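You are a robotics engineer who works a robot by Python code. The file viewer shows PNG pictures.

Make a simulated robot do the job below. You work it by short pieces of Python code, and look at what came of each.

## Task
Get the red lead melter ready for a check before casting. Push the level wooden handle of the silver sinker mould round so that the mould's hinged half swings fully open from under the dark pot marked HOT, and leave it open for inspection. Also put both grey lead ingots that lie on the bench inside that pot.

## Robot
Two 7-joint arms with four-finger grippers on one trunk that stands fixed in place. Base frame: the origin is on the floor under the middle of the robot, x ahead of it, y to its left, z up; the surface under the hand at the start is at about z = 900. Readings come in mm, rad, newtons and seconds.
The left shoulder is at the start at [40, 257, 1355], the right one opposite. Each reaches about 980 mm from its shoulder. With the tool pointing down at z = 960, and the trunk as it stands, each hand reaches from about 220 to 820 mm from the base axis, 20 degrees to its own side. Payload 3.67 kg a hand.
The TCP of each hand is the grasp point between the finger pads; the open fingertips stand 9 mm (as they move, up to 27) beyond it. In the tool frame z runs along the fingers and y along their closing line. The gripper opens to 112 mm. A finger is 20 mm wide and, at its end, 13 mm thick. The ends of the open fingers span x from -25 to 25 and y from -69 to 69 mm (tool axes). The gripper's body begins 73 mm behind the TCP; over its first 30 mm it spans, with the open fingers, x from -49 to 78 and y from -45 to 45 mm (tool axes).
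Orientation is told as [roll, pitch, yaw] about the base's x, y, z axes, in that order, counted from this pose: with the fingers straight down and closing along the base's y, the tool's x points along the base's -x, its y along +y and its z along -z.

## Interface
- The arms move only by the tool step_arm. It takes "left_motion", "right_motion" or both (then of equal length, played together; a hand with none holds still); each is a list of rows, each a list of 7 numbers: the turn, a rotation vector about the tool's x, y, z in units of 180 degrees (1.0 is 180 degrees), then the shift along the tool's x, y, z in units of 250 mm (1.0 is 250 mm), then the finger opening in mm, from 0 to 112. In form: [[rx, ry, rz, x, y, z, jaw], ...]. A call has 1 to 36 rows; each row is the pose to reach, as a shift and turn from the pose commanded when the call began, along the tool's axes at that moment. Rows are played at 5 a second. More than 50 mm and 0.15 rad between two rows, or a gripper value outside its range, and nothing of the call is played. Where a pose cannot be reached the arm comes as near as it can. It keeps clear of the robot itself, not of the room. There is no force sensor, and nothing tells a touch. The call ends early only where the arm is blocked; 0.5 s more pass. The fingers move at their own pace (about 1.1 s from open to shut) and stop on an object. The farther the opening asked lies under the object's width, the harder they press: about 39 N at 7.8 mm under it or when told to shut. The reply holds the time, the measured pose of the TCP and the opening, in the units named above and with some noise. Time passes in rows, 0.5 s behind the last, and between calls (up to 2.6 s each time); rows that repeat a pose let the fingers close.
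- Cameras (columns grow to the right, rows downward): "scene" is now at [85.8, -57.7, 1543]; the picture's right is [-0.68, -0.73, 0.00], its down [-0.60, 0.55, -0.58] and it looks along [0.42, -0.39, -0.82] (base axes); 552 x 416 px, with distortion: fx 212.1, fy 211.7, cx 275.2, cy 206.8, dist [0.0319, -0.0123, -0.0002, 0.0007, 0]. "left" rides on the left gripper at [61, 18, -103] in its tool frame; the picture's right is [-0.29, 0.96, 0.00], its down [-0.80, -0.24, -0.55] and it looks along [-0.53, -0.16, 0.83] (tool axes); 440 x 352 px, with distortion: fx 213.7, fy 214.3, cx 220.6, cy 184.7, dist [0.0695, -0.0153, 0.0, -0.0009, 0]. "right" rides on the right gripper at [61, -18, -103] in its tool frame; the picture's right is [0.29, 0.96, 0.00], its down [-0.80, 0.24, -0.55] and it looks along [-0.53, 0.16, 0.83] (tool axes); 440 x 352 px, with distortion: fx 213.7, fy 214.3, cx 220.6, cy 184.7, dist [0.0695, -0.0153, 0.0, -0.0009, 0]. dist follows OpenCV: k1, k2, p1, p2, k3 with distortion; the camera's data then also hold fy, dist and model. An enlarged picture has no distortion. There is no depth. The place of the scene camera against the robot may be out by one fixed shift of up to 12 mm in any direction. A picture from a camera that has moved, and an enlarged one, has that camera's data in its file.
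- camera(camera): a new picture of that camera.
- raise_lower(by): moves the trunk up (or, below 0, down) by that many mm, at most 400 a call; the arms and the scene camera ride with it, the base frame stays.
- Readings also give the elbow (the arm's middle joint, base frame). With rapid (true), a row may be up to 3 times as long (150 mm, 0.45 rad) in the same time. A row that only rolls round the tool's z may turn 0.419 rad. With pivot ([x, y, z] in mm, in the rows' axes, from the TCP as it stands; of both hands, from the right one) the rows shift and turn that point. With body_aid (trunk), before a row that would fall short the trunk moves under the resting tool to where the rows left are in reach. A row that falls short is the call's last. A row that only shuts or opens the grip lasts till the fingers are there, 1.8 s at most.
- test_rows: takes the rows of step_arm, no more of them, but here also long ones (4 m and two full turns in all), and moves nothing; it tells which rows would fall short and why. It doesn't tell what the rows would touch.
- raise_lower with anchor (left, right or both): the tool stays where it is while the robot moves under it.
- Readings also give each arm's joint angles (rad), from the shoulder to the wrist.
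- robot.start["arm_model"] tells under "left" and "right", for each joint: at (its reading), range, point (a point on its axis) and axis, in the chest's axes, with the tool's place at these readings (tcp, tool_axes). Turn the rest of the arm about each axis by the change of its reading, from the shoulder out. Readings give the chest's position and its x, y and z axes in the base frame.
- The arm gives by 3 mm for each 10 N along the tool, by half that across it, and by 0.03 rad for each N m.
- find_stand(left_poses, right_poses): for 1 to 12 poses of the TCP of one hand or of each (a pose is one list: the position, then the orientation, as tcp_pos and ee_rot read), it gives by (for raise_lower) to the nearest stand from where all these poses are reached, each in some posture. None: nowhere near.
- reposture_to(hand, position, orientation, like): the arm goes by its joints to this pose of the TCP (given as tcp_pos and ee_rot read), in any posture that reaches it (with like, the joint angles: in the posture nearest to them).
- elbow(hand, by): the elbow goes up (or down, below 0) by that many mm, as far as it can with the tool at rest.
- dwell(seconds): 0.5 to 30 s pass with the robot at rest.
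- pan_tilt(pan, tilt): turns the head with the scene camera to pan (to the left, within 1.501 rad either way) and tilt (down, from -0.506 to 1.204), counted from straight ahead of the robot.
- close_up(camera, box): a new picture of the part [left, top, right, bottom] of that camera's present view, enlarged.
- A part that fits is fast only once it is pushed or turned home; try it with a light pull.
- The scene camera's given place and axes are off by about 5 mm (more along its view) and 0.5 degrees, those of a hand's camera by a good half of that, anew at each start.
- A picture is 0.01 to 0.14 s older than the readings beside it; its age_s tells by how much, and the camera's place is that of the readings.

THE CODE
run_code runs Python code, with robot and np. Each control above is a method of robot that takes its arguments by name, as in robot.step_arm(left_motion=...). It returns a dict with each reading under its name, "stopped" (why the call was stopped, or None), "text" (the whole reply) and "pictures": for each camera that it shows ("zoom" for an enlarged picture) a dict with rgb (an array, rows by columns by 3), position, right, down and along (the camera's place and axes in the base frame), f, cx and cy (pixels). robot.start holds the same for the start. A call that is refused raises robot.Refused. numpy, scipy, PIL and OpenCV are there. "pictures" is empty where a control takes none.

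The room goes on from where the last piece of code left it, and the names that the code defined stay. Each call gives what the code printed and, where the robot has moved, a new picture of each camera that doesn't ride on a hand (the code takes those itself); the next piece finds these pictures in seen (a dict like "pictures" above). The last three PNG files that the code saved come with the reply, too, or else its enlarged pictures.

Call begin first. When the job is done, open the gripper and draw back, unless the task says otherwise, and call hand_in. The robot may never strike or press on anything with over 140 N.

Request:
begin()

```text
The code runs in /workdir/runs/start0.
time: 0.0
left_tcp_pos: [430.0, 2.3, 1398.9]
left_ee_rot: [0.001, 0.0, 0.0]
left_grip_width: 112.2
left_joint angles: [1.862, 0.4, -1.225, 1.751, -1.201, 1.955, -1.67]
left_elbow: [356.3, 366.5, 1460.2]
right_tcp_pos: [397.3, -362.8, 1420.5]
right_ee_rot: [0.003, -0.001, 0.002]
right_grip_width: 111.8
right_joint angles: [0.112, 2.14, 0.38, 1.983, -0.843, 1.735, -2.587]
right_elbow: [46.3, -544.5, 1557.1]
trunk travel left (down, up): [-475.0, 39.0]
chest position: [4.7, -1.8, 1354.2]
chest axes: [[1.0, 0.0004, -0.0037], [-0.0004, 1.0, 0.0014], [0.0037, -0.0014, 1.0]]
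head pan, tilt: [-0.747, 0.949]
at 0 s; pictures: scene
```

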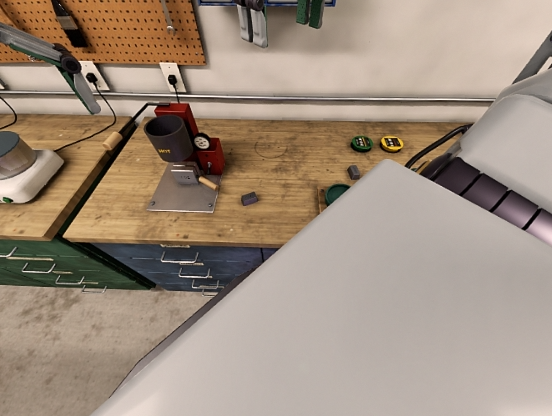

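```python
import json
print({k:(v if k!='pictures' else None) for k,v in robot.start.items() if k not in('text',)})
p=robot.start['pictures']['scene']
print({k:v for k,v in p.items() if k!='rgb'})
r=robot.close_up(camera='scene',box=[120,85,280,225])
print({k:v for k,v in r['pictures']['zoom'].items() if k!='rgb'}, r['pictures']['zoom']['rgb'].shape)
r=robot.close_up(camera='scene',box=[280,110,440,230])
```

```text
{'stopped': None, 'time': 0.0, 'left_tcp_pos': [430.0, 2.3, 1398.9], 'left_ee_rot': [0.001, 0.0, 0.0], 'left_grip_width': 112.2, 'left_joint angles': [1.862, 0.4, -1.225, 1.751, -1.201, 1.955, -1.67], 'left_elbow': [356.3, 366.5, 1460.2], 'right_tcp_pos': [397.3, -362.8, 1420.5], 'right_ee_rot': [0.003, -0.001, 0.002], 'right_grip_width': 111.8, 'right_joint angles': [0.112, 2.14, 0.38, 1.983, -0.843, 1.735, -2.587], 'right_elbow': [46.3, -544.5, 1557.1], 'trunk travel left (down, up)': [-475.0, 39.0], 'chest position': [4.7, -1.8, 1354.2], 'chest axes': [[1.0, 0.0004, -0.0037], [-0.0004, 1.0, 0.0014], [0.0037, -0.0014, 1.0]], 'head pan, tilt': [-0.747, 0.949], 'pictures': None, 'arm_model': {'left': {'at': [1.86227, 0.40003, -1.2254, 1.75109, -1.20114, 1.95477, -1.67011], 'range': [[-1.15192, 2.96706], [-0.40143, 2.56563], [-2.56563, 2.56563], [0.03491, 2.51327], [-2.86234, 2.86234], [-2.00713, 2.00713], [-3.00197, 3.00197]], 'point': [[35.0, 183.0, 0.8], [35.0, 258.5, 0.7], [127.9, 299.6, 28.9], [352.9, 367.5, 108.6], [393.9, 257.0, 167.8], [418.3, 6.5, 270.2], [418.7, 6.4, 215.2]], 'axis': [[0.0, -1.0, 0.0014], [-0.2908, 0.0014, 0.9568], [-0.8813, -0.3898, -0.2673], [0.3998, -0.3131, -0.8614], [-0.0899, 0.9219, -0.3769], [0.995, 0.0996, 0.0062], [-0.0064, 0.0017, 1.0]], 'slides': [False, False, False, False, False, False, False], 'tcp': [419.7, 6.2, 48.7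], 'tool_axes': [[-1.0, -0.0003, -0.0064], [-0.0003, 1.0, -0.0017], [0.0064, -0.0017, -1.0]]}, 'right': {'at': [0.11188, 2.1396, 0.38101, 1.98252, -0.84352, 1.73503, -2.58605], 'range': [[-1.15192, 2.96706], [-0.40143, 2.56563], [-2.56563, 2.56563], [0.03491, 2.51327], [-2.86234, 2.86234], [-2.00713, 2.00713], [-3.00197, 3.00197]], 'point': [[35.0, -179.1, 1.3], [35.0, -254.6, 1.4], [28.5, -343.3, 58.0], [41.9, -544.0, 203.4], [158.5, -499.7, 246.2], [385.8, -358.2, 292.0], [386.2, -358.2, 237.0]], 'axis': [[0.0, -1.0, 0.0014], [-0.9933, -0.0002, -0.1152], [-0.0621, -0.8418, 0.5362], [-0.4595, 0.501, 0.7334], [0.8368, 0.5209, 0.1684], [-0.5278, 0.8493, -0.0045], [0.0066, -0.0012, -1.0]], 'slides': [False, False, False, False, False, False, False], 'tcp': [387.3, -358.4, 70.5], 'tool_axes': [[-1.0, -0.0005, -0.0066], [-0.0005, 1.0, -0.0012], [0.0066, -0.0012, -1.0]]}}}
{'position': array([  85.8,  -57.7, 1543. ]), 'right': array([-0.6785, -0.7346,  0.0014]), 'down': array([-0.5995,  0.5526, -0.579 ]), 'along': array([ 0.4245, -0.3937, -0.8153]), 'f': 212.1, 'cx': 275.2, 'cy': 206.8, 'fy': 211.7, 'dist': array([ 0.0319, -0.0123, -0.0002,  0.0007,  0.    ]), 'model': 'radial', 'age_s': 0.029}
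{'position': array([  85.8,  -57.7, 1543. ]), 'right': array([-0.6785, -0.7346,  0.0014]), 'down': array([-0.5995,  0.5526, -0.579 ]), 'along': array([ 0.4245, -0.3937, -0.8153]), 'f': 636.4, 'cx': 498.8, 'cy': 362.5, 'age_s': 0.029} (417, 552, 3)
at 0 s; pictures: 002_zoom.png, 003_zoom.png
```

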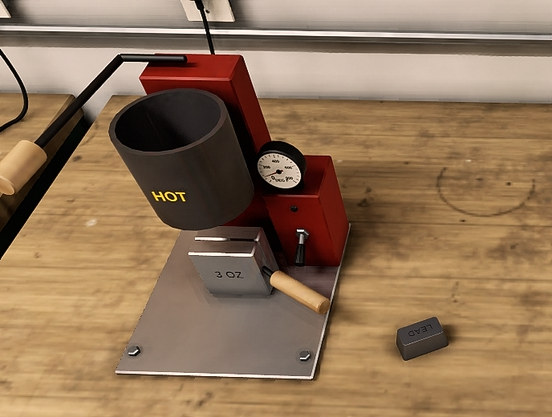

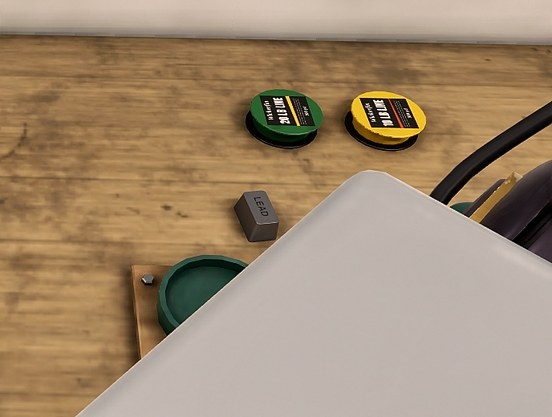

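```python
import cv2
from PIL import Image
from scipy.spatial.transform import Rotation as Rot
np.set_printoptions(precision=3,suppress=True,linewidth=160)
def ray(p,u,v):
    if 'dist' in p and p['dist'] is not None:
        K=np.array([[p['f'],0,p['cx']],[0,p.get('fy',p['f']),p['cy']],[0,0,1.]])
        x,y=cv2.undistortPoints(np.array([[[u,v]]],float),K,np.array(p['dist'],float))[0,0]
    else:
        x=(u-p['cx'])/p['f'];y=(v-p['cy'])/p.get('fy',p['f'])
    d=x*np.array(p['right'])+y*np.array(p['down'])+np.array(p['along'])
    return np.array(p['position'],float),d/np.linalg.norm(d)
def onz(p,u,v,z):
    o,d=ray(p,u,v);return o+d*(z-o[2])/d[2]
def proj(p,X):
    X=np.array(X,float)-p['position']
    c=np.array([X@p['right'],X@p['down'],X@p['along']])
    if 'dist' in p and p['dist'] is not None:
        K=np.array([[p['f'],0,p['cx']],[0,p.get('fy',p['f']),p['cy']],[0,0,1.]])
        return cv2.projectPoints(c[None],np.zeros(3),np.zeros(3),K,np.array(p['dist'],float))[0][0,0]
    return np.array([p['cx']+p['f']*c[0]/c[2],p['cy']+p.get('fy',p['f'])*c[1]/c[2]])
def tri(*obs):
    A=np.zeros((3,3));b=np.zeros(3);rs=[]
    for p,u,v in obs:
        o,d=ray(p,u,v);M=np.eye(3)-np.outer(d,d);A+=M;b+=M@o;rs.append((o,M))
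    X=np.linalg.solve(A,b)
    return X,[round(float(np.linalg.norm(M@(X-o))),1) for o,M in rs]
def save(p,name,s=1):
    im=Image.fromarray(p['rgb'].astype(np.uint8))
    if s!=1: im=im.resize((int(im.width*s),int(im.height*s)),Image.BICUBIC)
    im.save(name)
S0=robot.start['pictures']['scene']
Z0=robot.close_up(camera='scene',box=[120,85,280,225])['pictures']['zoom']
for n,(u,v,z) in dict(plate_fl=(116,374,905),plate_fr=(317,378,905),plate_br=(351,224,905),ing=(422,338,915),mould_bot=(240,296,905)).items():
    print(n,onz(Z0,u,v,z))
for n,(u,v,z) in dict(ing2=(354,172,915),edge1=(70,240,900),edge2=(275,247,900),back=(300,122,900)).items():
    print(n,onz(S0,u,v,z))
L=robot.camera(camera='left')['pictures']['left'];save(L,'l.png',2)
R=robot.camera(camera='right')['pictures']['right'];save(R,'r.png',2)
```

```text
plate_fl [720.084 -12.815 905.   ]
plate_fr [ 549.979 -188.704  905.   ]
plate_br [ 745.014 -375.356  905.   ]
ing [ 505.    -316.067  915.   ]
mould_bot [ 730.301 -186.682  905.   ]
ing2 [ 322.877 -716.433  915.   ]
edge1 [779.565 219.399 900.   ]
edge2 [ 302.255 -257.982  900.   ]
back [ 728.809 -826.87   900.   ]
at 0 s; pictures: l.png, r.png
```

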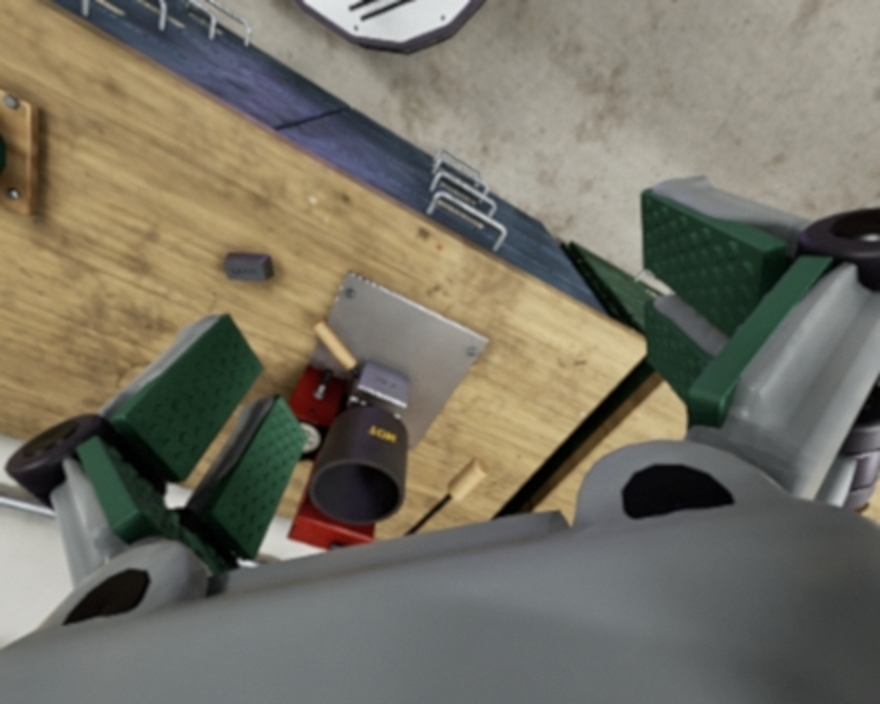

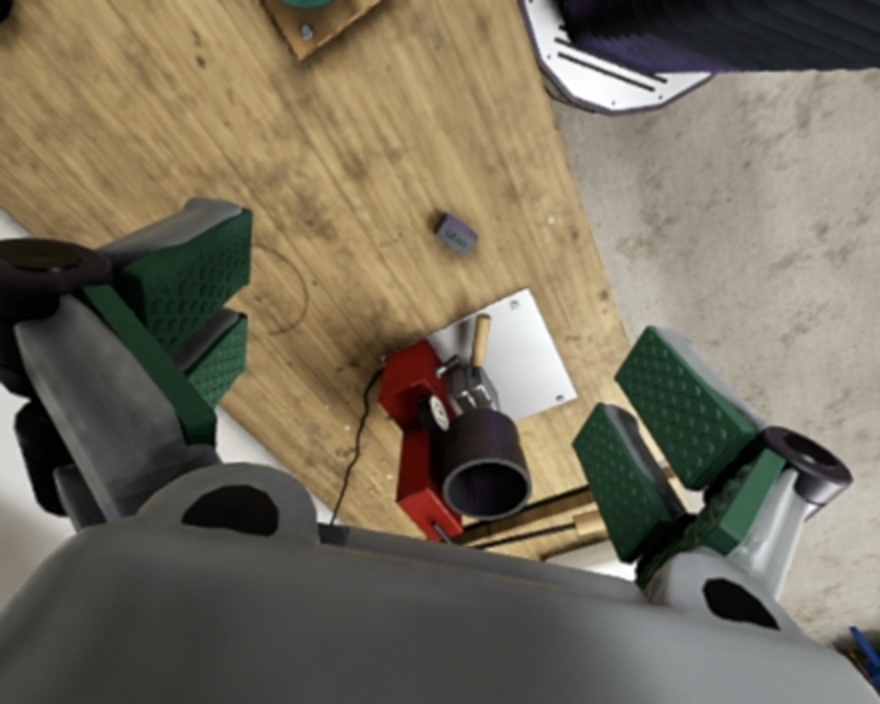

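```python
ZL=robot.close_up(camera='left',box=[135,130,255,280])['pictures']['zoom']
ZR=robot.close_up(camera='right',box=[175,135,305,275])['pictures']['zoom']
ZS=robot.close_up(camera='scene',box=[150,140,242,209])['pictures']['zoom']
for z in (ZL,ZR,ZS): print(z['rgb'].shape,z['position'],z['f'])
save(ZL,'a.png',2);save(ZR,'b.png',2);save(ZS,'c.png',2)
```

```text
(351, 440, 3) [ 369.2   20.4 1502.4] 506.5
(351, 440, 3) [ 337.1 -381.4 1524.3] 541.9
(417, 552, 3) [  85.8  -57.7 1543. ] 1284.8
at 0 s; pictures: a.png, b.png, c.png
```

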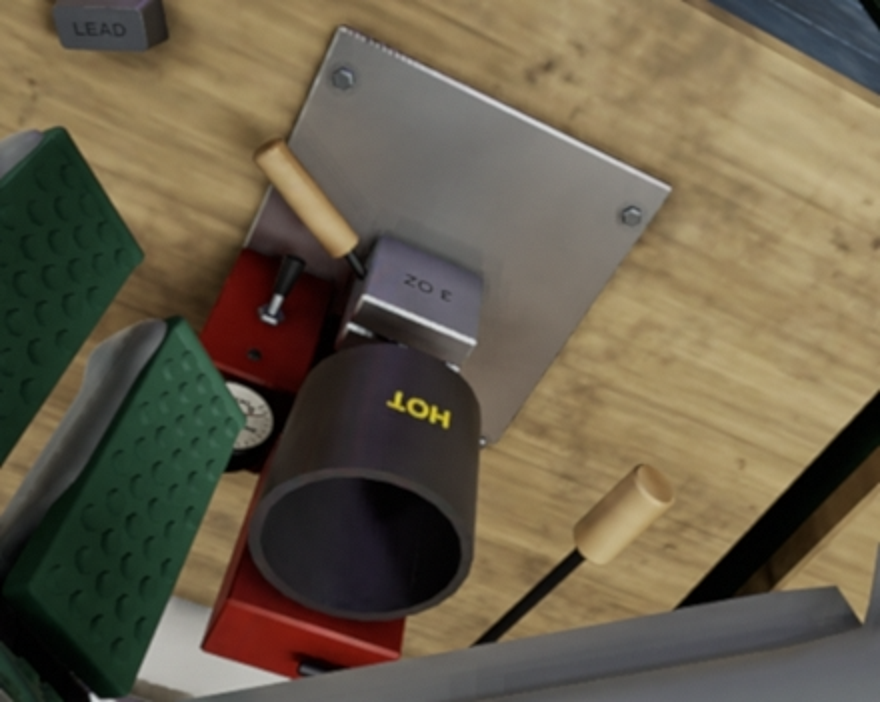

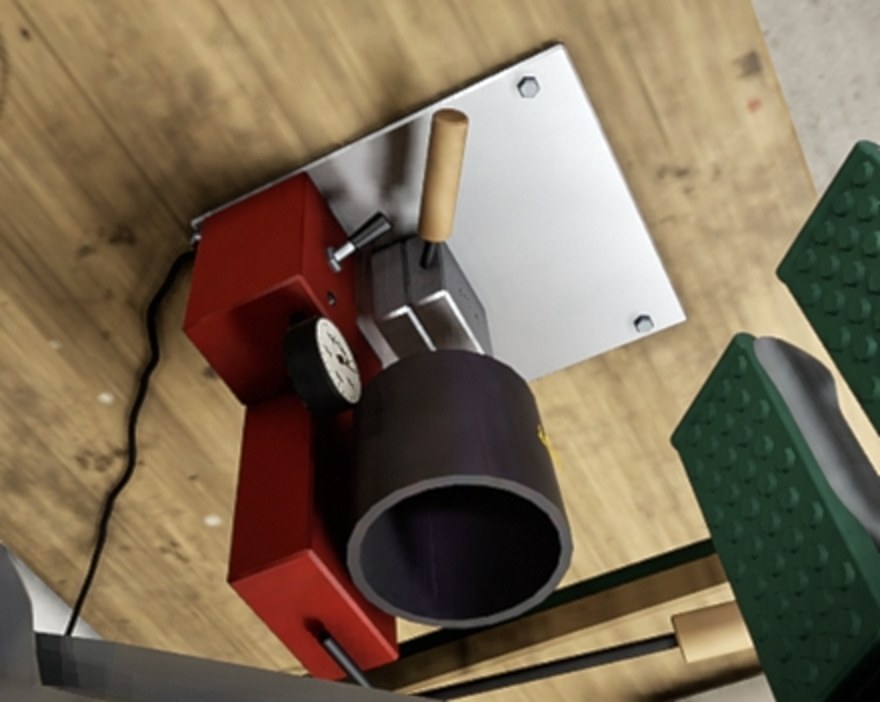

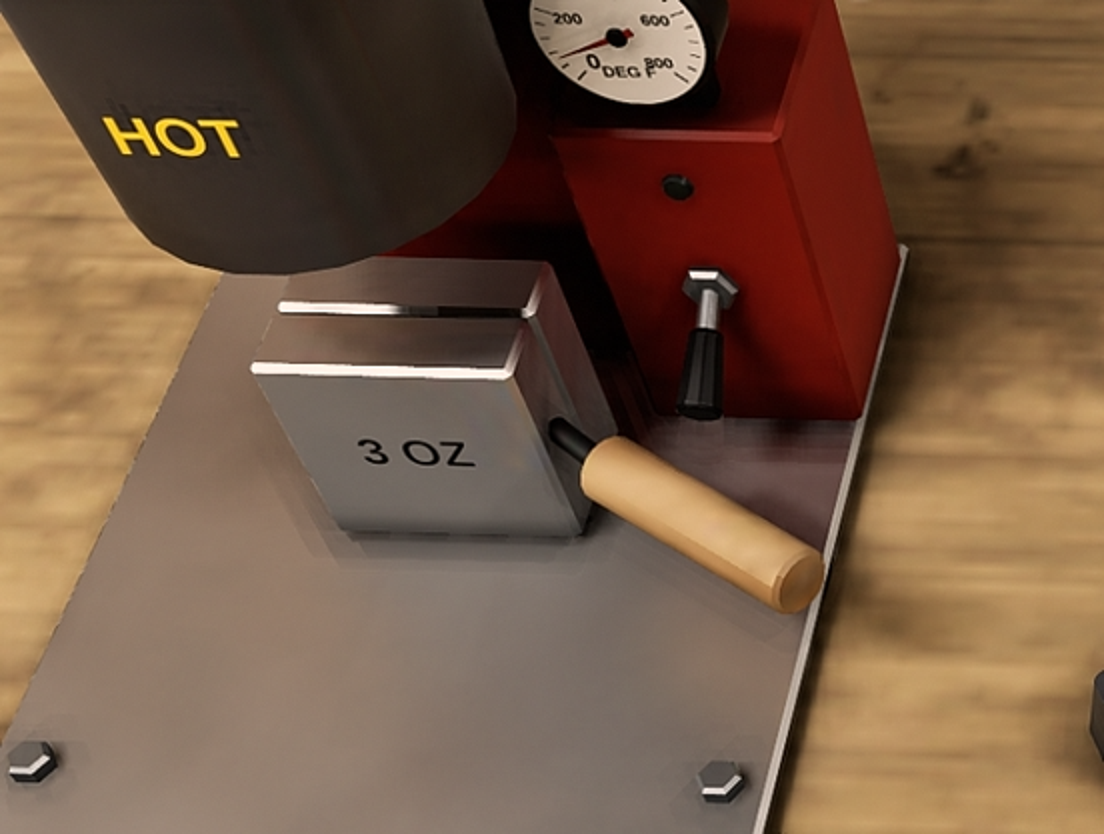

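```python
def h(p,u,v,s=2): return (p,(u+0.5)/s-0.5,(v+0.5)/s-0.5)
F={}
F['boltR']=tri(h(ZL,343,76),h(ZR,528,87),h(ZS,720,778))
F['boltL']=tri(h(ZL,631,215),h(ZR,644,323),h(ZS,32,759))
F['plateFR']=tri(h(ZL,342,27),h(ZR,562,44),(Z0,317,378))
F['plateFL']=tri(h(ZL,671,188),h(ZR,685,320),(Z0,116,373))
F['hend']=tri(h(ZL,270,151),h(ZR,451,118),h(ZS,802,584))
F['hstart']=tri(h(ZL,345,247),h(ZR,434,234),h(ZS,598,463))
F['rodroot']=tri(h(ZL,362,274),h(ZR,427,263),h(ZS,558,430))
F['m_top_fr']=tri(h(ZL,364,296),h(ZR,445,291),h(ZS,511,377))
F['m_top_fl']=tri(h(ZL,475,343),h(ZS,253,369))
F['m_bot_fr']=tri(h(ZL,381,236),h(ZS,582,537))
F['m_bot_fl']=tri(h(ZL,484,277),h(ZS,341,531))
F['m2_top_fr']=tri(h(ZL,350,326),h(ZR,408,307),h(ZS,528,315))
F['sw_tip']=tri(h(ZL,294,262),h(ZR,383,221),h(ZS,700,408))
F['sw_root']=tri(h(ZL,271,314),h(ZR,334,258),h(ZS,709,287))
F['pot_c']=tri(h(ZL,361,545),h(ZR,459,550),(Z0,168,120))
F['lever_end']=tri(h(ZL,654,485),(Z0,0,186))
F['lever_start']=tri(h(ZL,590,545),h(ZR,680,638),(Z0,33,150))
F['red_top_fr']=tri(h(ZR,310,550),(Z0,231,79))
F['redbox_fr']=tri(h(ZR,301,277),h(ZS,779,137))
for k,v in F.items(): print(k,v)
O=F['boltR'][0]; e=F['boltR'][0]-F['boltL'][0]; e[2]=0; e/=np.linalg.norm(e); n=np.array([-e[1],e[0],0]); print(e,n)
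for k,v in F.items(): print(k, np.array([(v[0]-O)@e,(v[0]-O)@n,v[0][2]]).round(1))
```

```text
boltR (array([ 578.481, -188.594,  913.19 ]), [7.3, 1.1, 6.4])
boltL (array([726.598, -40.083, 913.352]), [5.6, 0.9, 5.3])
plateFR (array([ 548.426, -179.715,  905.734]), [7.4, 2.1, 8.7])
plateFL (array([719.36 ,  -9.139, 904.606]), [5.4, 1.1, 4.7])
hend (array([ 595.816, -237.562,  950.594]), [5.9, 0.8, 6.3])
hstart (array([ 673.75 , -219.469,  954.259]), [6.0, 0.9, 5.5])
rodroot (array([ 695.683, -217.119,  954.246]), [5.7, 0.3, 5.4])
m_top_fr (array([ 692.522, -209.105,  985.55 ]), [5.3, 0.1, 5.4])
m_top_fl (array([ 747.535, -153.977,  986.227]), [5.0, 5.0])
m_bot_fr (array([ 694.516, -210.021,  911.121]), [5.2, 5.2])
m_bot_fl (array([ 745.034, -152.377,  915.522]), [5.9, 5.9])
m2_top_fr (array([ 711.406, -226.668,  985.815]), [5.1, 0.7, 5.4])
sw_tip (array([ 672.406, -254.443,  956.305]), [5.0, 0.1, 5.0])
sw_root (array([ 696.723, -278.623,  973.627]), [5.9, 0.3, 5.9])
pot_c (array([ 735.886, -199.281, 1151.977]), [5.0, 1.8, 5.9])
lever_end (array([ 708.136,  -38.84 , 1177.441]), [3.3, 3.3])
lever_start (array([ 742.272,  -78.82 , 1174.22 ]), [3.6, 1.7, 4.4])
red_top_fr (array([ 734.909, -278.024, 1171.246]), [1.0, 1.0])
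redbox_fr (array([ 667.377, -305.819, 1043.552]), [0.5, 0.5])
[-0.706 -0.708  0.   ] [ 0.708 -0.706  0.   ]
boltR [  0.    0.  913.2]
boltL [-209.7    0.   913.4]
plateFR [ 14.9 -27.6 905.7]
plateFL [-226.5  -27.   904.6]
hend [ 22.4  46.9 950.6]
hstart [-45.4  89.3 954.3]
rodroot [-62.6 103.1 954.2]
m_top_fr [-66.   95.2 985.6]
m_top_fl [-143.9   95.3  986.2]
m_bot_fr [-66.8  97.3 911.1]
m_bot_fl [-143.3   92.4  915.5]
m2_top_fr [-66.9 121.  985.8]
sw_tip [-19.7 113.  956.3]
sw_root [-19.8 147.3 973.6]
pot_c [-103.6  119.  1152. ]
lever_end [-197.6  -13.9 1177.4]
lever_start [-193.4   38.5 1174.2]
red_top_fr [ -47.1  173.9 1171.2]
redbox_fr [  20.2  145.7 1043.6]
at 0 s; pictures: none, as the robot has not moved
```

```python
R0=np.diag([-1.,1,-1])
def rpy2R(r): return Rot.from_euler('xyz',r).as_matrix()@R0
def R2rpy(R): return Rot.from_matrix(R@R0.T).as_euler('xyz')
last=dict(robot.start)
cmd={s:(rpy2R(last[s+'_ee_rot']),np.array(last[s+'_tcp_pos'],float)) for s in('left','right')}
jawc={'left':112.,'right':112.}
def meas(s,r=None):
    r=r or last
    return rpy2R(r[s+'_ee_rot']),np.array(r[s+'_tcp_pos'],float)
def row(base,R,p,j):
    Rb,pb=base
    return list(Rot.from_matrix(Rb.T@R).as_rotvec()/np.pi)+list(Rb.T@(p-pb)/250)+[float(j)]
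def interp(start,way,mm=30,rad=0.1):
    out=[];Ra,pa=start
    for Rb,pb in way:
        pb=np.array(pb,float)
        rv=Rot.from_matrix(Ra.T@Rb).as_rotvec()
        N=max(1,int(np.ceil(max(np.linalg.norm(pb-pa)/mm,np.linalg.norm(rv)/rad))))
        for i in range(1,N+1):
            out.append((Ra@Rot.from_rotvec(rv*i/N).as_matrix(),pa+(pb-pa)*i/N))
        Ra,pa=Rb,pb
    return out
def report(s):
    R,p=meas(s);Rc,pc=cmd[s]
    print(s,'t',last['time'],'pos',p,'err',(p-pc).round(1),'rerr',Rot.from_matrix(R@Rc.T).as_rotvec().round(3),'jaw',last[s+'_grip_width'],'elbow',last[s+'_elbow'],'q',last[s+'_joint angles'],'stop',last['stopped'])
def go(s,way,jaw=None,mm=30,rad=0.1,hold=0,quiet=False,**kw):
    global last
    if jaw is not None: jawc[s]=jaw
    P=interp(cmd[s],way,mm,rad);P+= [P[-1]]*hold
    while P:
        ch,P=P[:36],P[36:]
        r=robot.step_arm(**{s+'_motion':[row(cmd[s],R,p,jawc[s]) for R,p in ch]},**kw)
        last=r
        if r['stopped']:
            print('STOPPED',r['text']);cmd[s]=meas(s);return False
        cmd[s]=ch[-1]
    if not quiet: report(s)
    return True
def grip(s,j,hold=1): return go(s,[cmd[s]],jaw=j,hold=hold)
def test(s,way,mm=60,rad=0.2):
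    P=interp(cmd[s],way,mm,rad)
    if len(P)>36: P=[P[int(i)] for i in np.linspace(0,len(P)-1,36)]
    r=robot.test_rows(**{s+'_motion':[row(cmd[s],R,p,jawc[s]) for R,p in P]})
    print(r['text'])
def ori(az,tilt,roll=0):
    # fingers point to heading az (deg), tilted from straight down by tilt; camera (tool +x) below/behind at roll=0
    return Rot.from_euler('z',az,degrees=True).as_matrix()@Rot.from_euler('y',-tilt,degrees=True).as_matrix()@R0@Rot.from_euler('z',roll,degrees=True).as_matrix()
for k,ob in dict(boltR=((343,76),(528,87)),boltL=((631,215),(644,323)),hend=((270,151),(451,118)),hstart=((345,247),(434,234)),root=((362,274),(427,263)),mt=((364,296),(445,291)),sw=((294,262),(383,221)),pot=((361,545),(459,550)),lev=((590,545),(680,638))).items():
    X,er=tri(h(ZL,*ob[0]),h(ZR,*ob[1]));print(k,X,er,X-F.get(k,[X])[0])
print(ori(0,45))
```

```text
boltR [ 580.779 -185.93   902.414] [2.7, 2.7] [  2.298   2.664 -10.776]
boltL [730.775 -35.948 903.749] [1.2, 1.2] [ 4.177  4.135 -9.603]
hend [ 598.187 -234.994  943.04 ] [1.3, 1.3] [ 2.371  2.568 -7.555]
hstart [ 676.667 -218.055  945.24 ] [2.0, 2.0] [ 2.917  1.413 -9.019]
root [ 698.806 -215.247  946.252] [1.7, 1.7] [0. 0. 0.]
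mt [ 695.518 -206.904  978.588] [1.4, 1.4] [0. 0. 0.]
sw [ 674.984 -252.963  949.314] [1.4, 1.4] [0. 0. 0.]
pot [ 738.76  -197.964 1145.775] [0.9, 0.9] [0. 0. 0.]
lev [ 744.864  -76.575 1169.66 ] [0.1, 0.1] [0. 0. 0.]
[[-0.707  0.     0.707]
 [ 0.     1.     0.   ]
 [-0.707  0.    -0.707]]
at 0 s; pictures: none, as the robot has not moved
```

```python
O=np.array([579.,-187,0])
def B(a,b,z): return O+a*e+b*n+np.array([0,0,z])
def toB(X): return np.array([(X-O)@e,(X-O)@n,X[2]]).round(1)
w=[(ori(-75,30),np.array([690,160,1270.]))]
test('left',w)
```

```text
left hand would fall short: row 5, 6, 7 (row 5: joint 7 at its end (1 is at the shoulder); short by 19.0 mm and 0.087 rad; another posture of the arm reaches the last pose; with body_aid the robot looks for a place from which the rows are in reach)
at 0 s; pictures: scene
```

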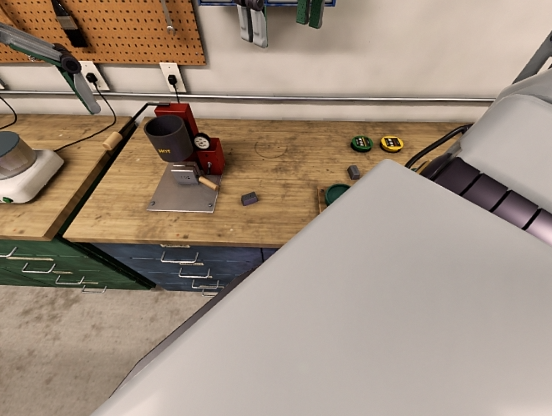

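```python
from scipy.optimize import least_squares
AM=robot.start['arm_model']
def chest(r=None):
    r=r or last
    return np.array(r['chest axes']).T,np.array(r['chest position'],float)
def fk(s,q,ch=None,pts=False):
    m=AM[s];Rr=np.eye(3);t=np.zeros(3);P=[]
    for i in range(7):
        ax=np.array(m['axis'][i]);ax=ax/np.linalg.norm(ax);pt=np.array(m['point'][i])
        P.append(Rr@pt+t)
        Ri=Rot.from_rotvec(ax*(q[i]-m['at'][i])).as_matrix()
        t=t+Rr@(pt-Ri@pt);Rr=Rr@Ri
    Rt=Rr@np.array(m['tool_axes']).T;pt=Rr@np.array(m['tcp'])+t
    Rc,pc=ch or chest()
    if pts: return Rc@Rt,Rc@pt+pc,[Rc@x+pc for x in P]
    return Rc@Rt,Rc@pt+pc
def ik(s,R,p,q0,ch=None,w=3):
    rg=np.array(AM[s]['range']);q0=np.clip(q0,rg[:,0]+.06,rg[:,1]-.06)
    def f(q):
        Rq,pq=fk(s,q,ch)
        return np.r_[pq-p,300*Rot.from_matrix(Rq@R.T).as_rotvec(),w*(q-q0)]
    r=least_squares(f,q0,bounds=(rg[:,0]+.05,rg[:,1]-.05))
    return r.x,np.linalg.norm(r.fun[:6])
print(fk('left',last['left_joint angles']))
q0=np.array(last['left_joint angles'])
for nm,R,p in [('view',ori(-75,35,180),np.array([690,160,1270.])),('view2',ori(-75,35,-180),np.array([690,160,1270.])),('start',ori(12,45,180),B(10,55,945)),('mid',ori(-35,45,180),B(-100,-40,945)),('end',ori(-80,45,180),B(-210,-35,945)),('end2',ori(-110,45,180),B(-280,10,945))]:
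    qq=q0.copy();qq[6]=0.5
    q,er=ik('left',R,p,qq);print(nm,q,round(er,1),fk('left',q,pts=True)[2][3])
```

```text
(array([[-1.   , -0.001,  0.002],
       [-0.001,  1.   , -0.   ],
       [-0.002, -0.   , -1.   ]]), array([ 424.542,    4.515, 1401.41 ]))
view [ 1.448  0.725 -1.147  1.359 -1.346  1.412 -0.69 ] 0.1 [ 321.606  467.899 1333.714]
view2 [ 1.448  0.725 -1.147  1.359 -1.346  1.412 -0.69 ] 0.1 [ 321.606  467.899 1333.714]
start [ 1.069 -0.351 -1.637  0.871 -2.812  1.358  1.668] 6.0 [ 318.13   105.539 1199.713]
mid [ 1.026  0.386 -1.529  1.568 -2.662  0.811  0.88 ] 0.1 [ 329.216  359.098 1181.273]
end [ 1.023  0.325 -1.232  0.976 -1.392  0.913 -1.085] 0.1 [ 337.798  340.084 1185.677]
end2 [ 1.226 -0.042 -1.209  0.175 -1.23   1.329 -1.859] 72.6 [ 372.789  211.802 1247.635]
at 0 s; pictures: none, as the robot has not moved
```

```python
w=[(ori(105,0),np.array([520,120,1380.])),(ori(-75,45,180),np.array([690,160,1250.]))]
test('left',w)
go('left',w,mm=35,rad=0.12)
L1=robot.camera(camera='left')['pictures']['left'];save(L1,'l.png',2)
print(proj(L1,B(-146,120,950)))
```

```text
every row is in reach
left t 5.8 pos [ 691.1  160.  1250.4] err [1.1 0.  0.4] rerr [ 0.002 -0.001 -0.001] jaw 112.2 elbow [295.7, 501.9, 1373.9] q [1.628, 0.86, -1.522, 1.436, -0.988, 1.094, -0.845] stop None
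[222.32   59.843]
at 6 s; pictures: scene, l.png
```

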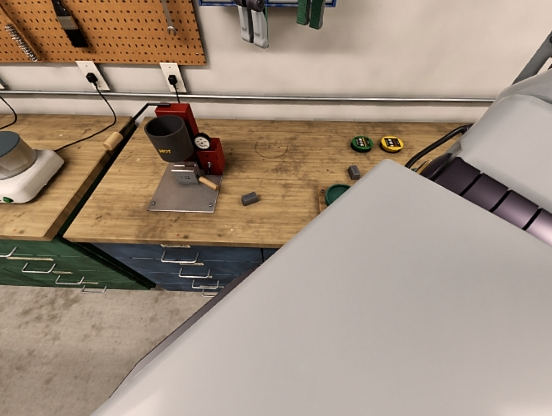

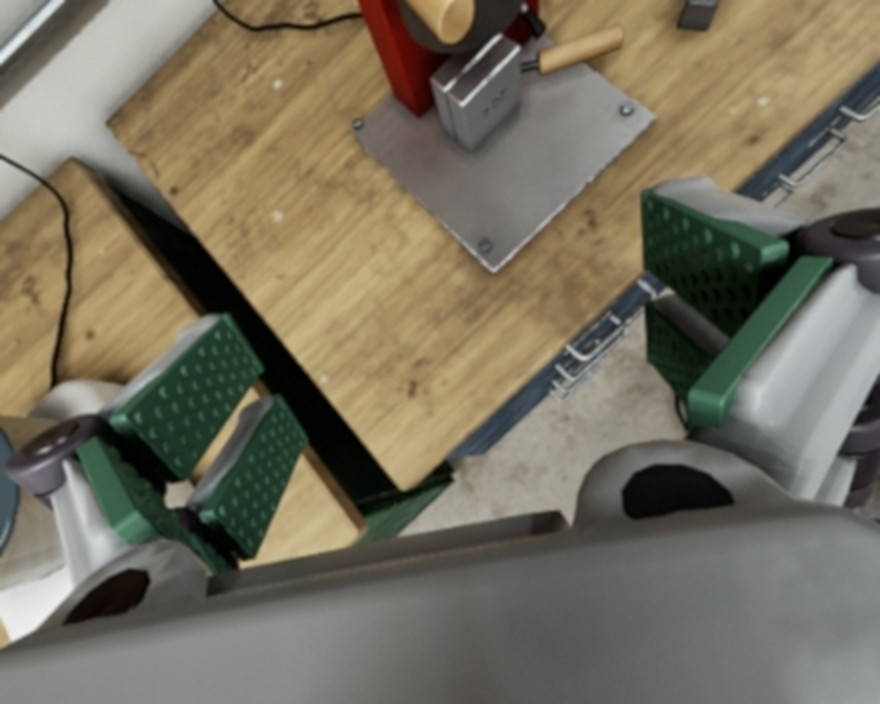

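```python
ZL1=robot.close_up(camera='left',box=[195,0,295,80])['pictures']['zoom'];save(ZL1,'a.png',2)
ZL1b=robot.close_up(camera='left',box=[170,0,370,160])['pictures']['zoom'];save(ZL1b,'b.png',2)
```

```text
at 6 s; pictures: a.png, b.png
```

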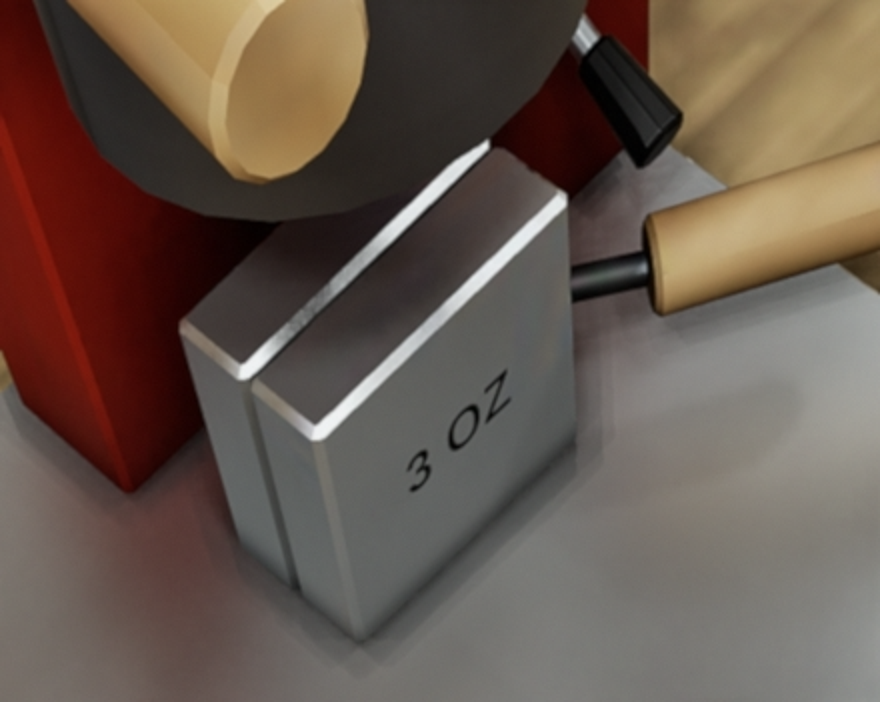

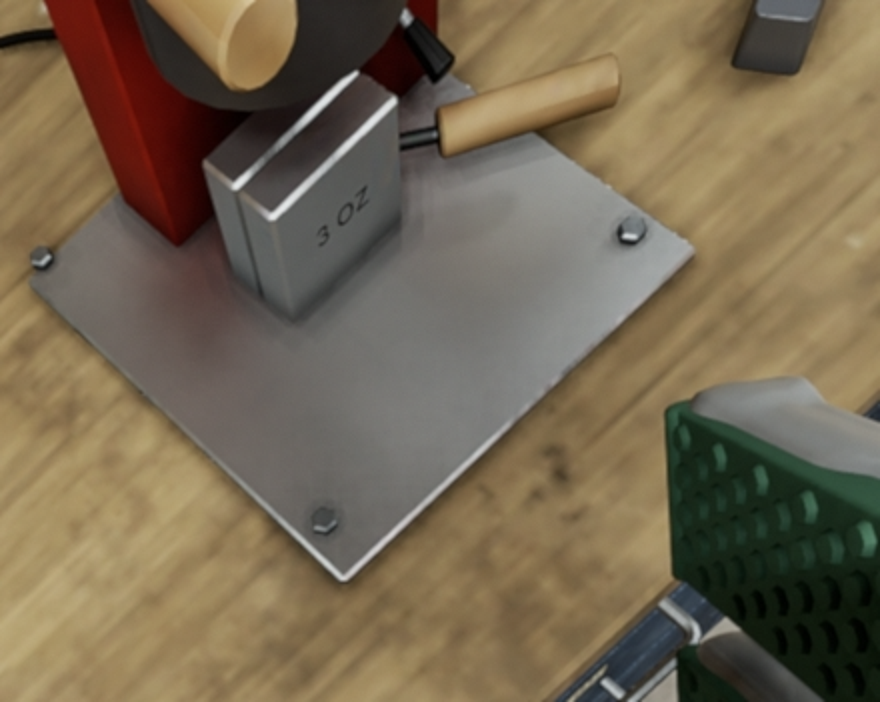

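```python
G={}
G['boltR']=tri(h(ZL,343,76),h(ZR,528,87),h(ZL1b,631,229))
G['boltL']=tri(h(ZL,631,215),h(ZR,644,323),h(ZL1b,324,519))
G['plateFR']=tri(h(ZL,342,27),h(ZR,562,44),h(ZL1b,692,251))
G['plateFL']=tri(h(ZL,671,188),h(ZR,685,320),h(ZL1b,344,578))
G['hend']=tri(h(ZL,270,151),h(ZR,451,118),h(ZL1b,616,80))
G['hstart']=tri(h(ZL,345,247),h(ZR,434,234),h(ZL1b,441,133))
G['m_top_fr']=tri(h(ZL,364,296),h(ZR,445,291),h(ZL1,566,200))
G['m_top_fl']=tri(h(ZL,475,343),h(ZL1,318,436))
G['m2_top_fr']=tri(h(ZL,350,326),h(ZR,408,307),h(ZL1,488,145))
G['sw_tip']=tri(h(ZL,294,262),h(ZR,383,221),h(ZL1,660,138))
G['lever_end']=tri(h(ZL,654,485),h(ZL1,295,80))
for k,v in G.items(): print(k,v,toB(v[0]))
zt=G['m_top_fl'][0][2]
for u,v in [(250,378),(181,327),(318,436)]:
    print(toB(onz(*h(ZL1,u,v),zt)))
```

```text
boltR (array([ 575.715, -186.113,  912.698]), [4.1, 4.9, 3.1]) [  1.7  -3.  912.7]
boltL (array([723.794, -38.45 , 913.157]), [3.5, 3.4, 2.6]) [-207.4   -2.4  913.2]
plateFR (array([ 546.532, -175.244,  906.995]), [3.5, 4.2, 3.2]) [ 14.6 -31.3 907. ]
plateFL (array([714.13 ,  -8.489, 908.758]), [4.2, 5.0, 3.5]) [-221.8  -30.4  908.8]
hend (array([ 591.219, -233.777,  953.805]), [4.0, 5.2, 4.9]) [ 24.5  41.7 953.8]
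hstart (array([ 670.099, -217.483,  953.488]), [3.2, 4.7, 3.7]) [-42.7  86.  953.5]
m_top_fr (array([ 689.475, -206.583,  985.462]), [2.9, 3.8, 3.2]) [-64.1  92.1 985.5]
m_top_fl (array([ 740.017, -146.885,  992.138]), [0.2, 0.2]) [-142.1   85.7  992.1]
m2_top_fr (array([ 707.943, -224.289,  985.59 ]), [3.1, 3.6, 3.5]) [-64.7 117.6 985.6]
sw_tip (array([ 669.281, -251.872,  955.733]), [2.4, 4.1, 3.9]) [-17.8 109.7 955.7]
lever_end (array([ 708.707,  -36.215, 1174.531]), [0.0, 0.0]) [-198.4  -14.6 1174.5]
[-141.7  109.2  992.1]
[-142.7  132.5  992.1]
[-142.2   85.5  992.1]
at 6 s; pictures: none, as the robot has not moved
```

```python
# handle radius
o=ZL1b['position'];Xh=(G['hend'][0]+G['hstart'][0])/2
print('diam',52/2/ZL1b['f']*((Xh-o)@ZL1b['along']))
Hg=np.array([-143.,118.]);hend=np.array([23.,44.]);hdir=np.array([66.,-43]);hdir/=np.linalg.norm(hdir);hn=np.array([-hdir[1],hdir[0]])
def rot2(v,deg):
    c,s=np.cos(np.radians(deg)),np.sin(np.radians(deg));return np.array([c*v[0]-s*v[1],s*v[0]+c*v[1]])
az0=np.degrees(np.arctan2(*(-(hdir[0]*e+hdir[1]*n))[1::-1]));print(az0)
def pushpose(th,off=34,inw=0,z=958,tilt=45,daz=0,roll=180):
    p=Hg+rot2(hend+off*hn-inw*hdir-Hg,-th)
    return ori(az0-th+daz,tilt,roll),B(p[0],p[1],z)
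Ra,pa=pushpose(0)
pre=(Ra,pa-Ra[:,2]*110)
w=[(ori(-30,45,180),np.array([540,0,1180.])),pre,(Ra,pa)]+[pushpose(t) for t in range(10,121,10)]
test('left',w,mm=150,rad=0.4)
for s,roll in(('left',180),('right',0),('right',180)):
  for dz in (0,-150):
    ch=(chest()[0],chest()[1]+[0,0,dz])
    rng=np.random.default_rng(0);rg=np.array(AM[s]['range']);best=[]
    for t in range(8):
        q=rng.uniform(rg[:,0],rg[:,1])*0.7;Q=[];E=[]
        for th in range(0,121,20):
            for _ in range(2): q,er=ik(s,*pushpose(th,roll=roll),q,ch)
            Q.append(q);E.append(er)
            if er>20:break
        Q=np.array(Q);mg=np.minimum(Q-rg[:,0],rg[:,1]-Q).min()
        best.append((len(Q)-(E[-1]>20)+mg,Q,E))
    best.sort(key=lambda x:-x[0]);print(s,roll,dz,best[0][0],np.round(best[0][2],1));print(best[0][1])
```

```text
diam 24.90700663210072
11.991249314701642
left hand would fall short: row 5, 6, 17, 18 (row 5: joint 2 at its end (1 is at the shoulder); short by 12.0 mm and 0.035 rad; no clear posture reaches the last pose from here; with body_aid the robot looks for a place from which the rows are in reach)
left 180 0 0.05000000014531858 [28.]
[[ 1.034 -0.351 -1.571  0.932  0.257 -1.387 -1.495]]
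left 180 -150 7.05000000000159 [14.5  0.   0.   0.   0.   0.  18.9]
[[ 1.349 -0.351 -1.571  1.063 -2.576  1.559  1.635]
 [ 1.367 -0.034 -1.599  1.515 -2.556  1.438  1.482]
 [ 1.39   0.294 -1.614  1.794 -2.482  1.152  1.199]
 [ 1.421  0.545 -1.624  1.833 -2.183  0.802  0.664]
 [ 1.284  0.619 -1.419  1.628 -1.613  0.801 -0.273]
 [ 1.235  0.456 -1.235  1.176 -1.279  1.138 -1.006]
 [ 1.418 -0.029 -1.176  0.173 -1.215  1.562 -1.719]]
right 0 0 5.05000000011562 [ 0.   0.   0.   0.   0.  47.1]
[[ 0.054 -0.348  0.325  1.955  0.106 -1.238 -0.656]
 [-0.116 -0.347  0.001  2.019 -0.348 -1.089 -0.017]
 [-0.064 -0.348 -0.247  1.866 -0.819 -1.218  0.63 ]
 [ 0.193 -0.349 -0.395  1.52  -0.979 -1.532  1.155]
 [ 0.64  -0.351 -0.543  0.945 -0.709 -1.813  1.692]
 [ 1.218 -0.351 -1.567  0.358  0.737 -1.738  2.277]]
right 0 -150 5.050000000004687 [ 0.   0.   0.   0.   0.  23.4]
[[ 1.345  1.28  -1.565  2.14  -2.352  0.86  -2.208]
 [ 1.318  1.034 -1.552  2.208 -2.575  1.336 -1.69 ]
 [ 1.306  0.681 -1.531  2.046 -2.575  1.754 -1.355]
 [ 1.38   0.348 -1.579  1.699 -2.427  1.957 -1.066]
 [ 1.505  0.02  -1.714  1.173 -2.152  1.956 -0.865]
 [ 1.436 -0.351 -1.57   0.408 -2.28   1.936 -0.944]]
right 180 0 5.050000000103793 [ 0.   0.   0.   0.   0.  47.1]
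[[ 1.208  1.15  -1.768  1.955  0.391 -0.663 -1.914]
 [ 1.13   0.938 -1.708  2.018  0.266 -1.17  -1.517]
 [ 1.082  0.623 -1.634  1.865  0.32  -1.58  -1.267]
 [ 1.053  0.295 -1.539  1.52   0.393 -1.822 -1.091]
 [ 1.08  -0.066 -1.447  0.945  0.444 -1.874 -0.982]
 [ 1.218 -0.351 -1.569  0.358  0.739 -1.738 -0.864]]
right 180 -150 5.050000000082205 [ 0.   0.   0.   0.   0.  23.5]
[[ 1.236  1.277 -1.448  2.14   0.787 -0.88  -2.233]
 [ 1.217  1.03  -1.446  2.208  0.545 -1.36  -1.73 ]
 [ 1.22   0.675 -1.444  2.046  0.512 -1.785 -1.407]
 [ 1.38   0.348 -1.579  1.699  0.715 -1.957 -1.066]
 [ 1.505  0.019 -1.714  1.173  0.989 -1.956 -0.865]
 [ 1.436 -0.351 -1.57   0.408  0.861 -1.936 -0.944]]
at 6 s; pictures: scene
```

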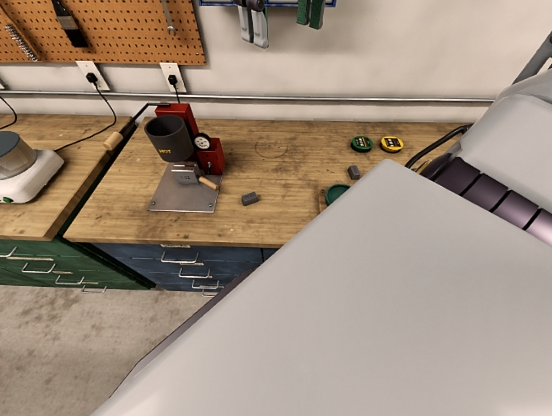

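```python
wr=[(ori(45,15),np.array([400,-540,1400.]))]
test('right',wr)
go('right',wr,mm=35)
go('left',[(ori(-60,45,180),np.array([600,130,1330.]))],jaw=0,mm=35)
def sync(r):
    global last
    last=r
    for s in('left','right'): cmd[s]=meas(s)
    print(r['text'])
sync(robot.raise_lower(by=-160))
R1=robot.camera(camera='right')['pictures']['right'];save(R1,'r.png',2)
L2=robot.camera(camera='left')['pictures']['left'];save(L2,'l.png',2)
```

```text
right hand would fall short: row 3, 4, 5 (row 3: joint 6, 7 at its end (1 is at the shoulder); short by 17.0 mm and 0.07 rad; another posture of the arm reaches the last pose; with body_aid the robot looks for a place from which the rows are in reach)
right t 8.5 pos [ 398.6 -450.2 1412.3] err [-1.4 89.8 12.3] rerr [-0.049  0.125 -0.389] jaw 111.8 elbow [73.3, -603.7, 1404.6] q [-0.162, 1.653, 0.836, 1.948, -1.192, 2.014, -3.0] stop None
left t 10.3 pos [ 601.   131.9 1334.2] err [1.  1.9 4.2] rerr [-0.     0.001 -0.   ] jaw 0.1 elbow [234.8, 542.0, 1410.4] q [1.826, 1.045, -1.541, 1.881, -1.211, 0.995, -0.223] stop None
time: 12.8
left_tcp_pos: [599.5, 134.2, 1174.6]
left_ee_rot: [0.0, 0.785, 2.095]
left_grip_width: 0.1
left_joint angles: [1.857, 1.045, -1.574, 1.878, -1.194, 0.988, -0.232]
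left_elbow: [234.5, 543.2, 1252.3]
right_tcp_pos: [397.9, -450.2, 1250.1]
right_ee_rot: [0.029, -0.131, 0.39]
right_grip_width: 111.8
right_joint angles: [-0.209, 1.656, 0.887, 1.943, -1.19, 2.018, -3.0]
right_elbow: [70.6, -605.1, 1242.4]
trunk travel left (down, up): [-315.0, 199.0]
chest position: [2.7, -0.2, 1193.6]
chest axes: [[1.0, 0.0, -0.0034], [0.0, 1.0, 0.0008], [0.0034, -0.0008, 1.0]]
head pan, tilt: [-0.747, 0.949]
at 13 s; pictures: scene, r.png, l.png
```

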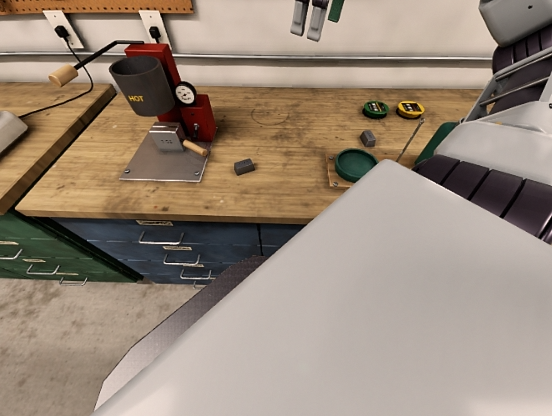

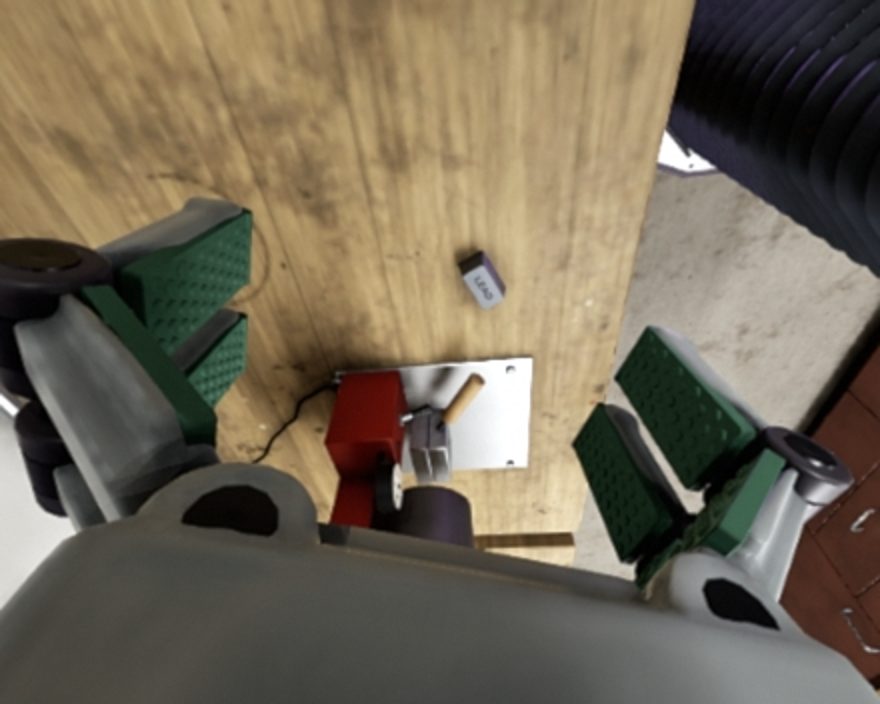

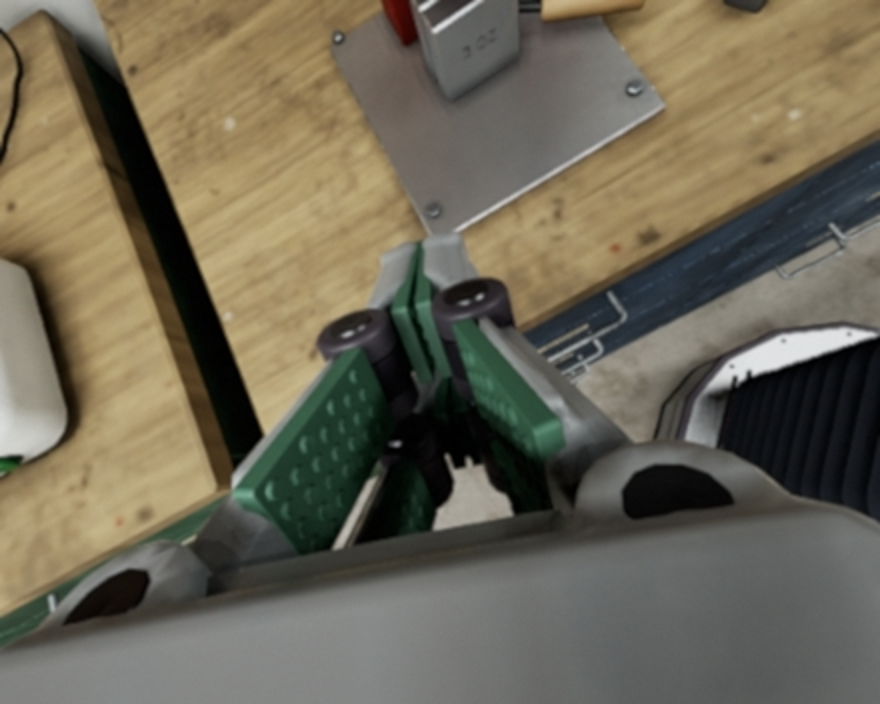

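```python
def go(s,way,jaw=None,mm=30,rad=0.1,hold=0,quiet=False,**kw):
    global last
    if jaw is not None: jawc[s]=jaw
    P=interp(cmd[s],way,mm,rad);P+= [P[-1]]*hold
    while P:
        ch,P=P[:36],P[36:]
        r=robot.step_arm(**{s+'_motion':[row(cmd[s],R,p,jawc[s]) for R,p in ch]},**kw)
        last=r;cmd[s]=ch[-1];Rm,pm=meas(s)
        if r['stopped'] or 'short' in r['text'] or np.linalg.norm(pm-cmd[s][1])>15:
            print('PROBLEM',r['text']);report(s);cmd[s]=meas(s);raise RuntimeError('move not completed')
    if not quiet: report(s)
    return True
def test(s,way,mm=60,rad=0.2):
    P=interp(cmd[s],way,mm,rad)
    if len(P)>36: P=[P[int(i)] for i in np.linspace(0,len(P)-1,36)]
    r=robot.test_rows(**{s+'_motion':[row(cmd[s],R,p,jawc[s]) for R,p in P]})
    print(r['text']);return 'every row is in reach' in r['text']
S1=seen['scene']
ZS1=robot.close_up(camera='scene',box=[310,85,460,198])['pictures']['zoom'];save(ZS1,'a.png',2)
ZS2=robot.close_up(camera='scene',box=[115,95,265,208])['pictures']['zoom'];save(ZS2,'b.png',2)
ZR1=robot.close_up(camera='right',box=[160,115,310,245])['pictures']['zoom'];save(ZR1,'c.png',2)
print(onz(S1,397,162,915),onz(S1,368,138,915))
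```

```text
[ 195.84  -682.215  915.   ] [ 325.628 -720.039  915.   ]
at 13 s; pictures: a.png, b.png, c.png
```

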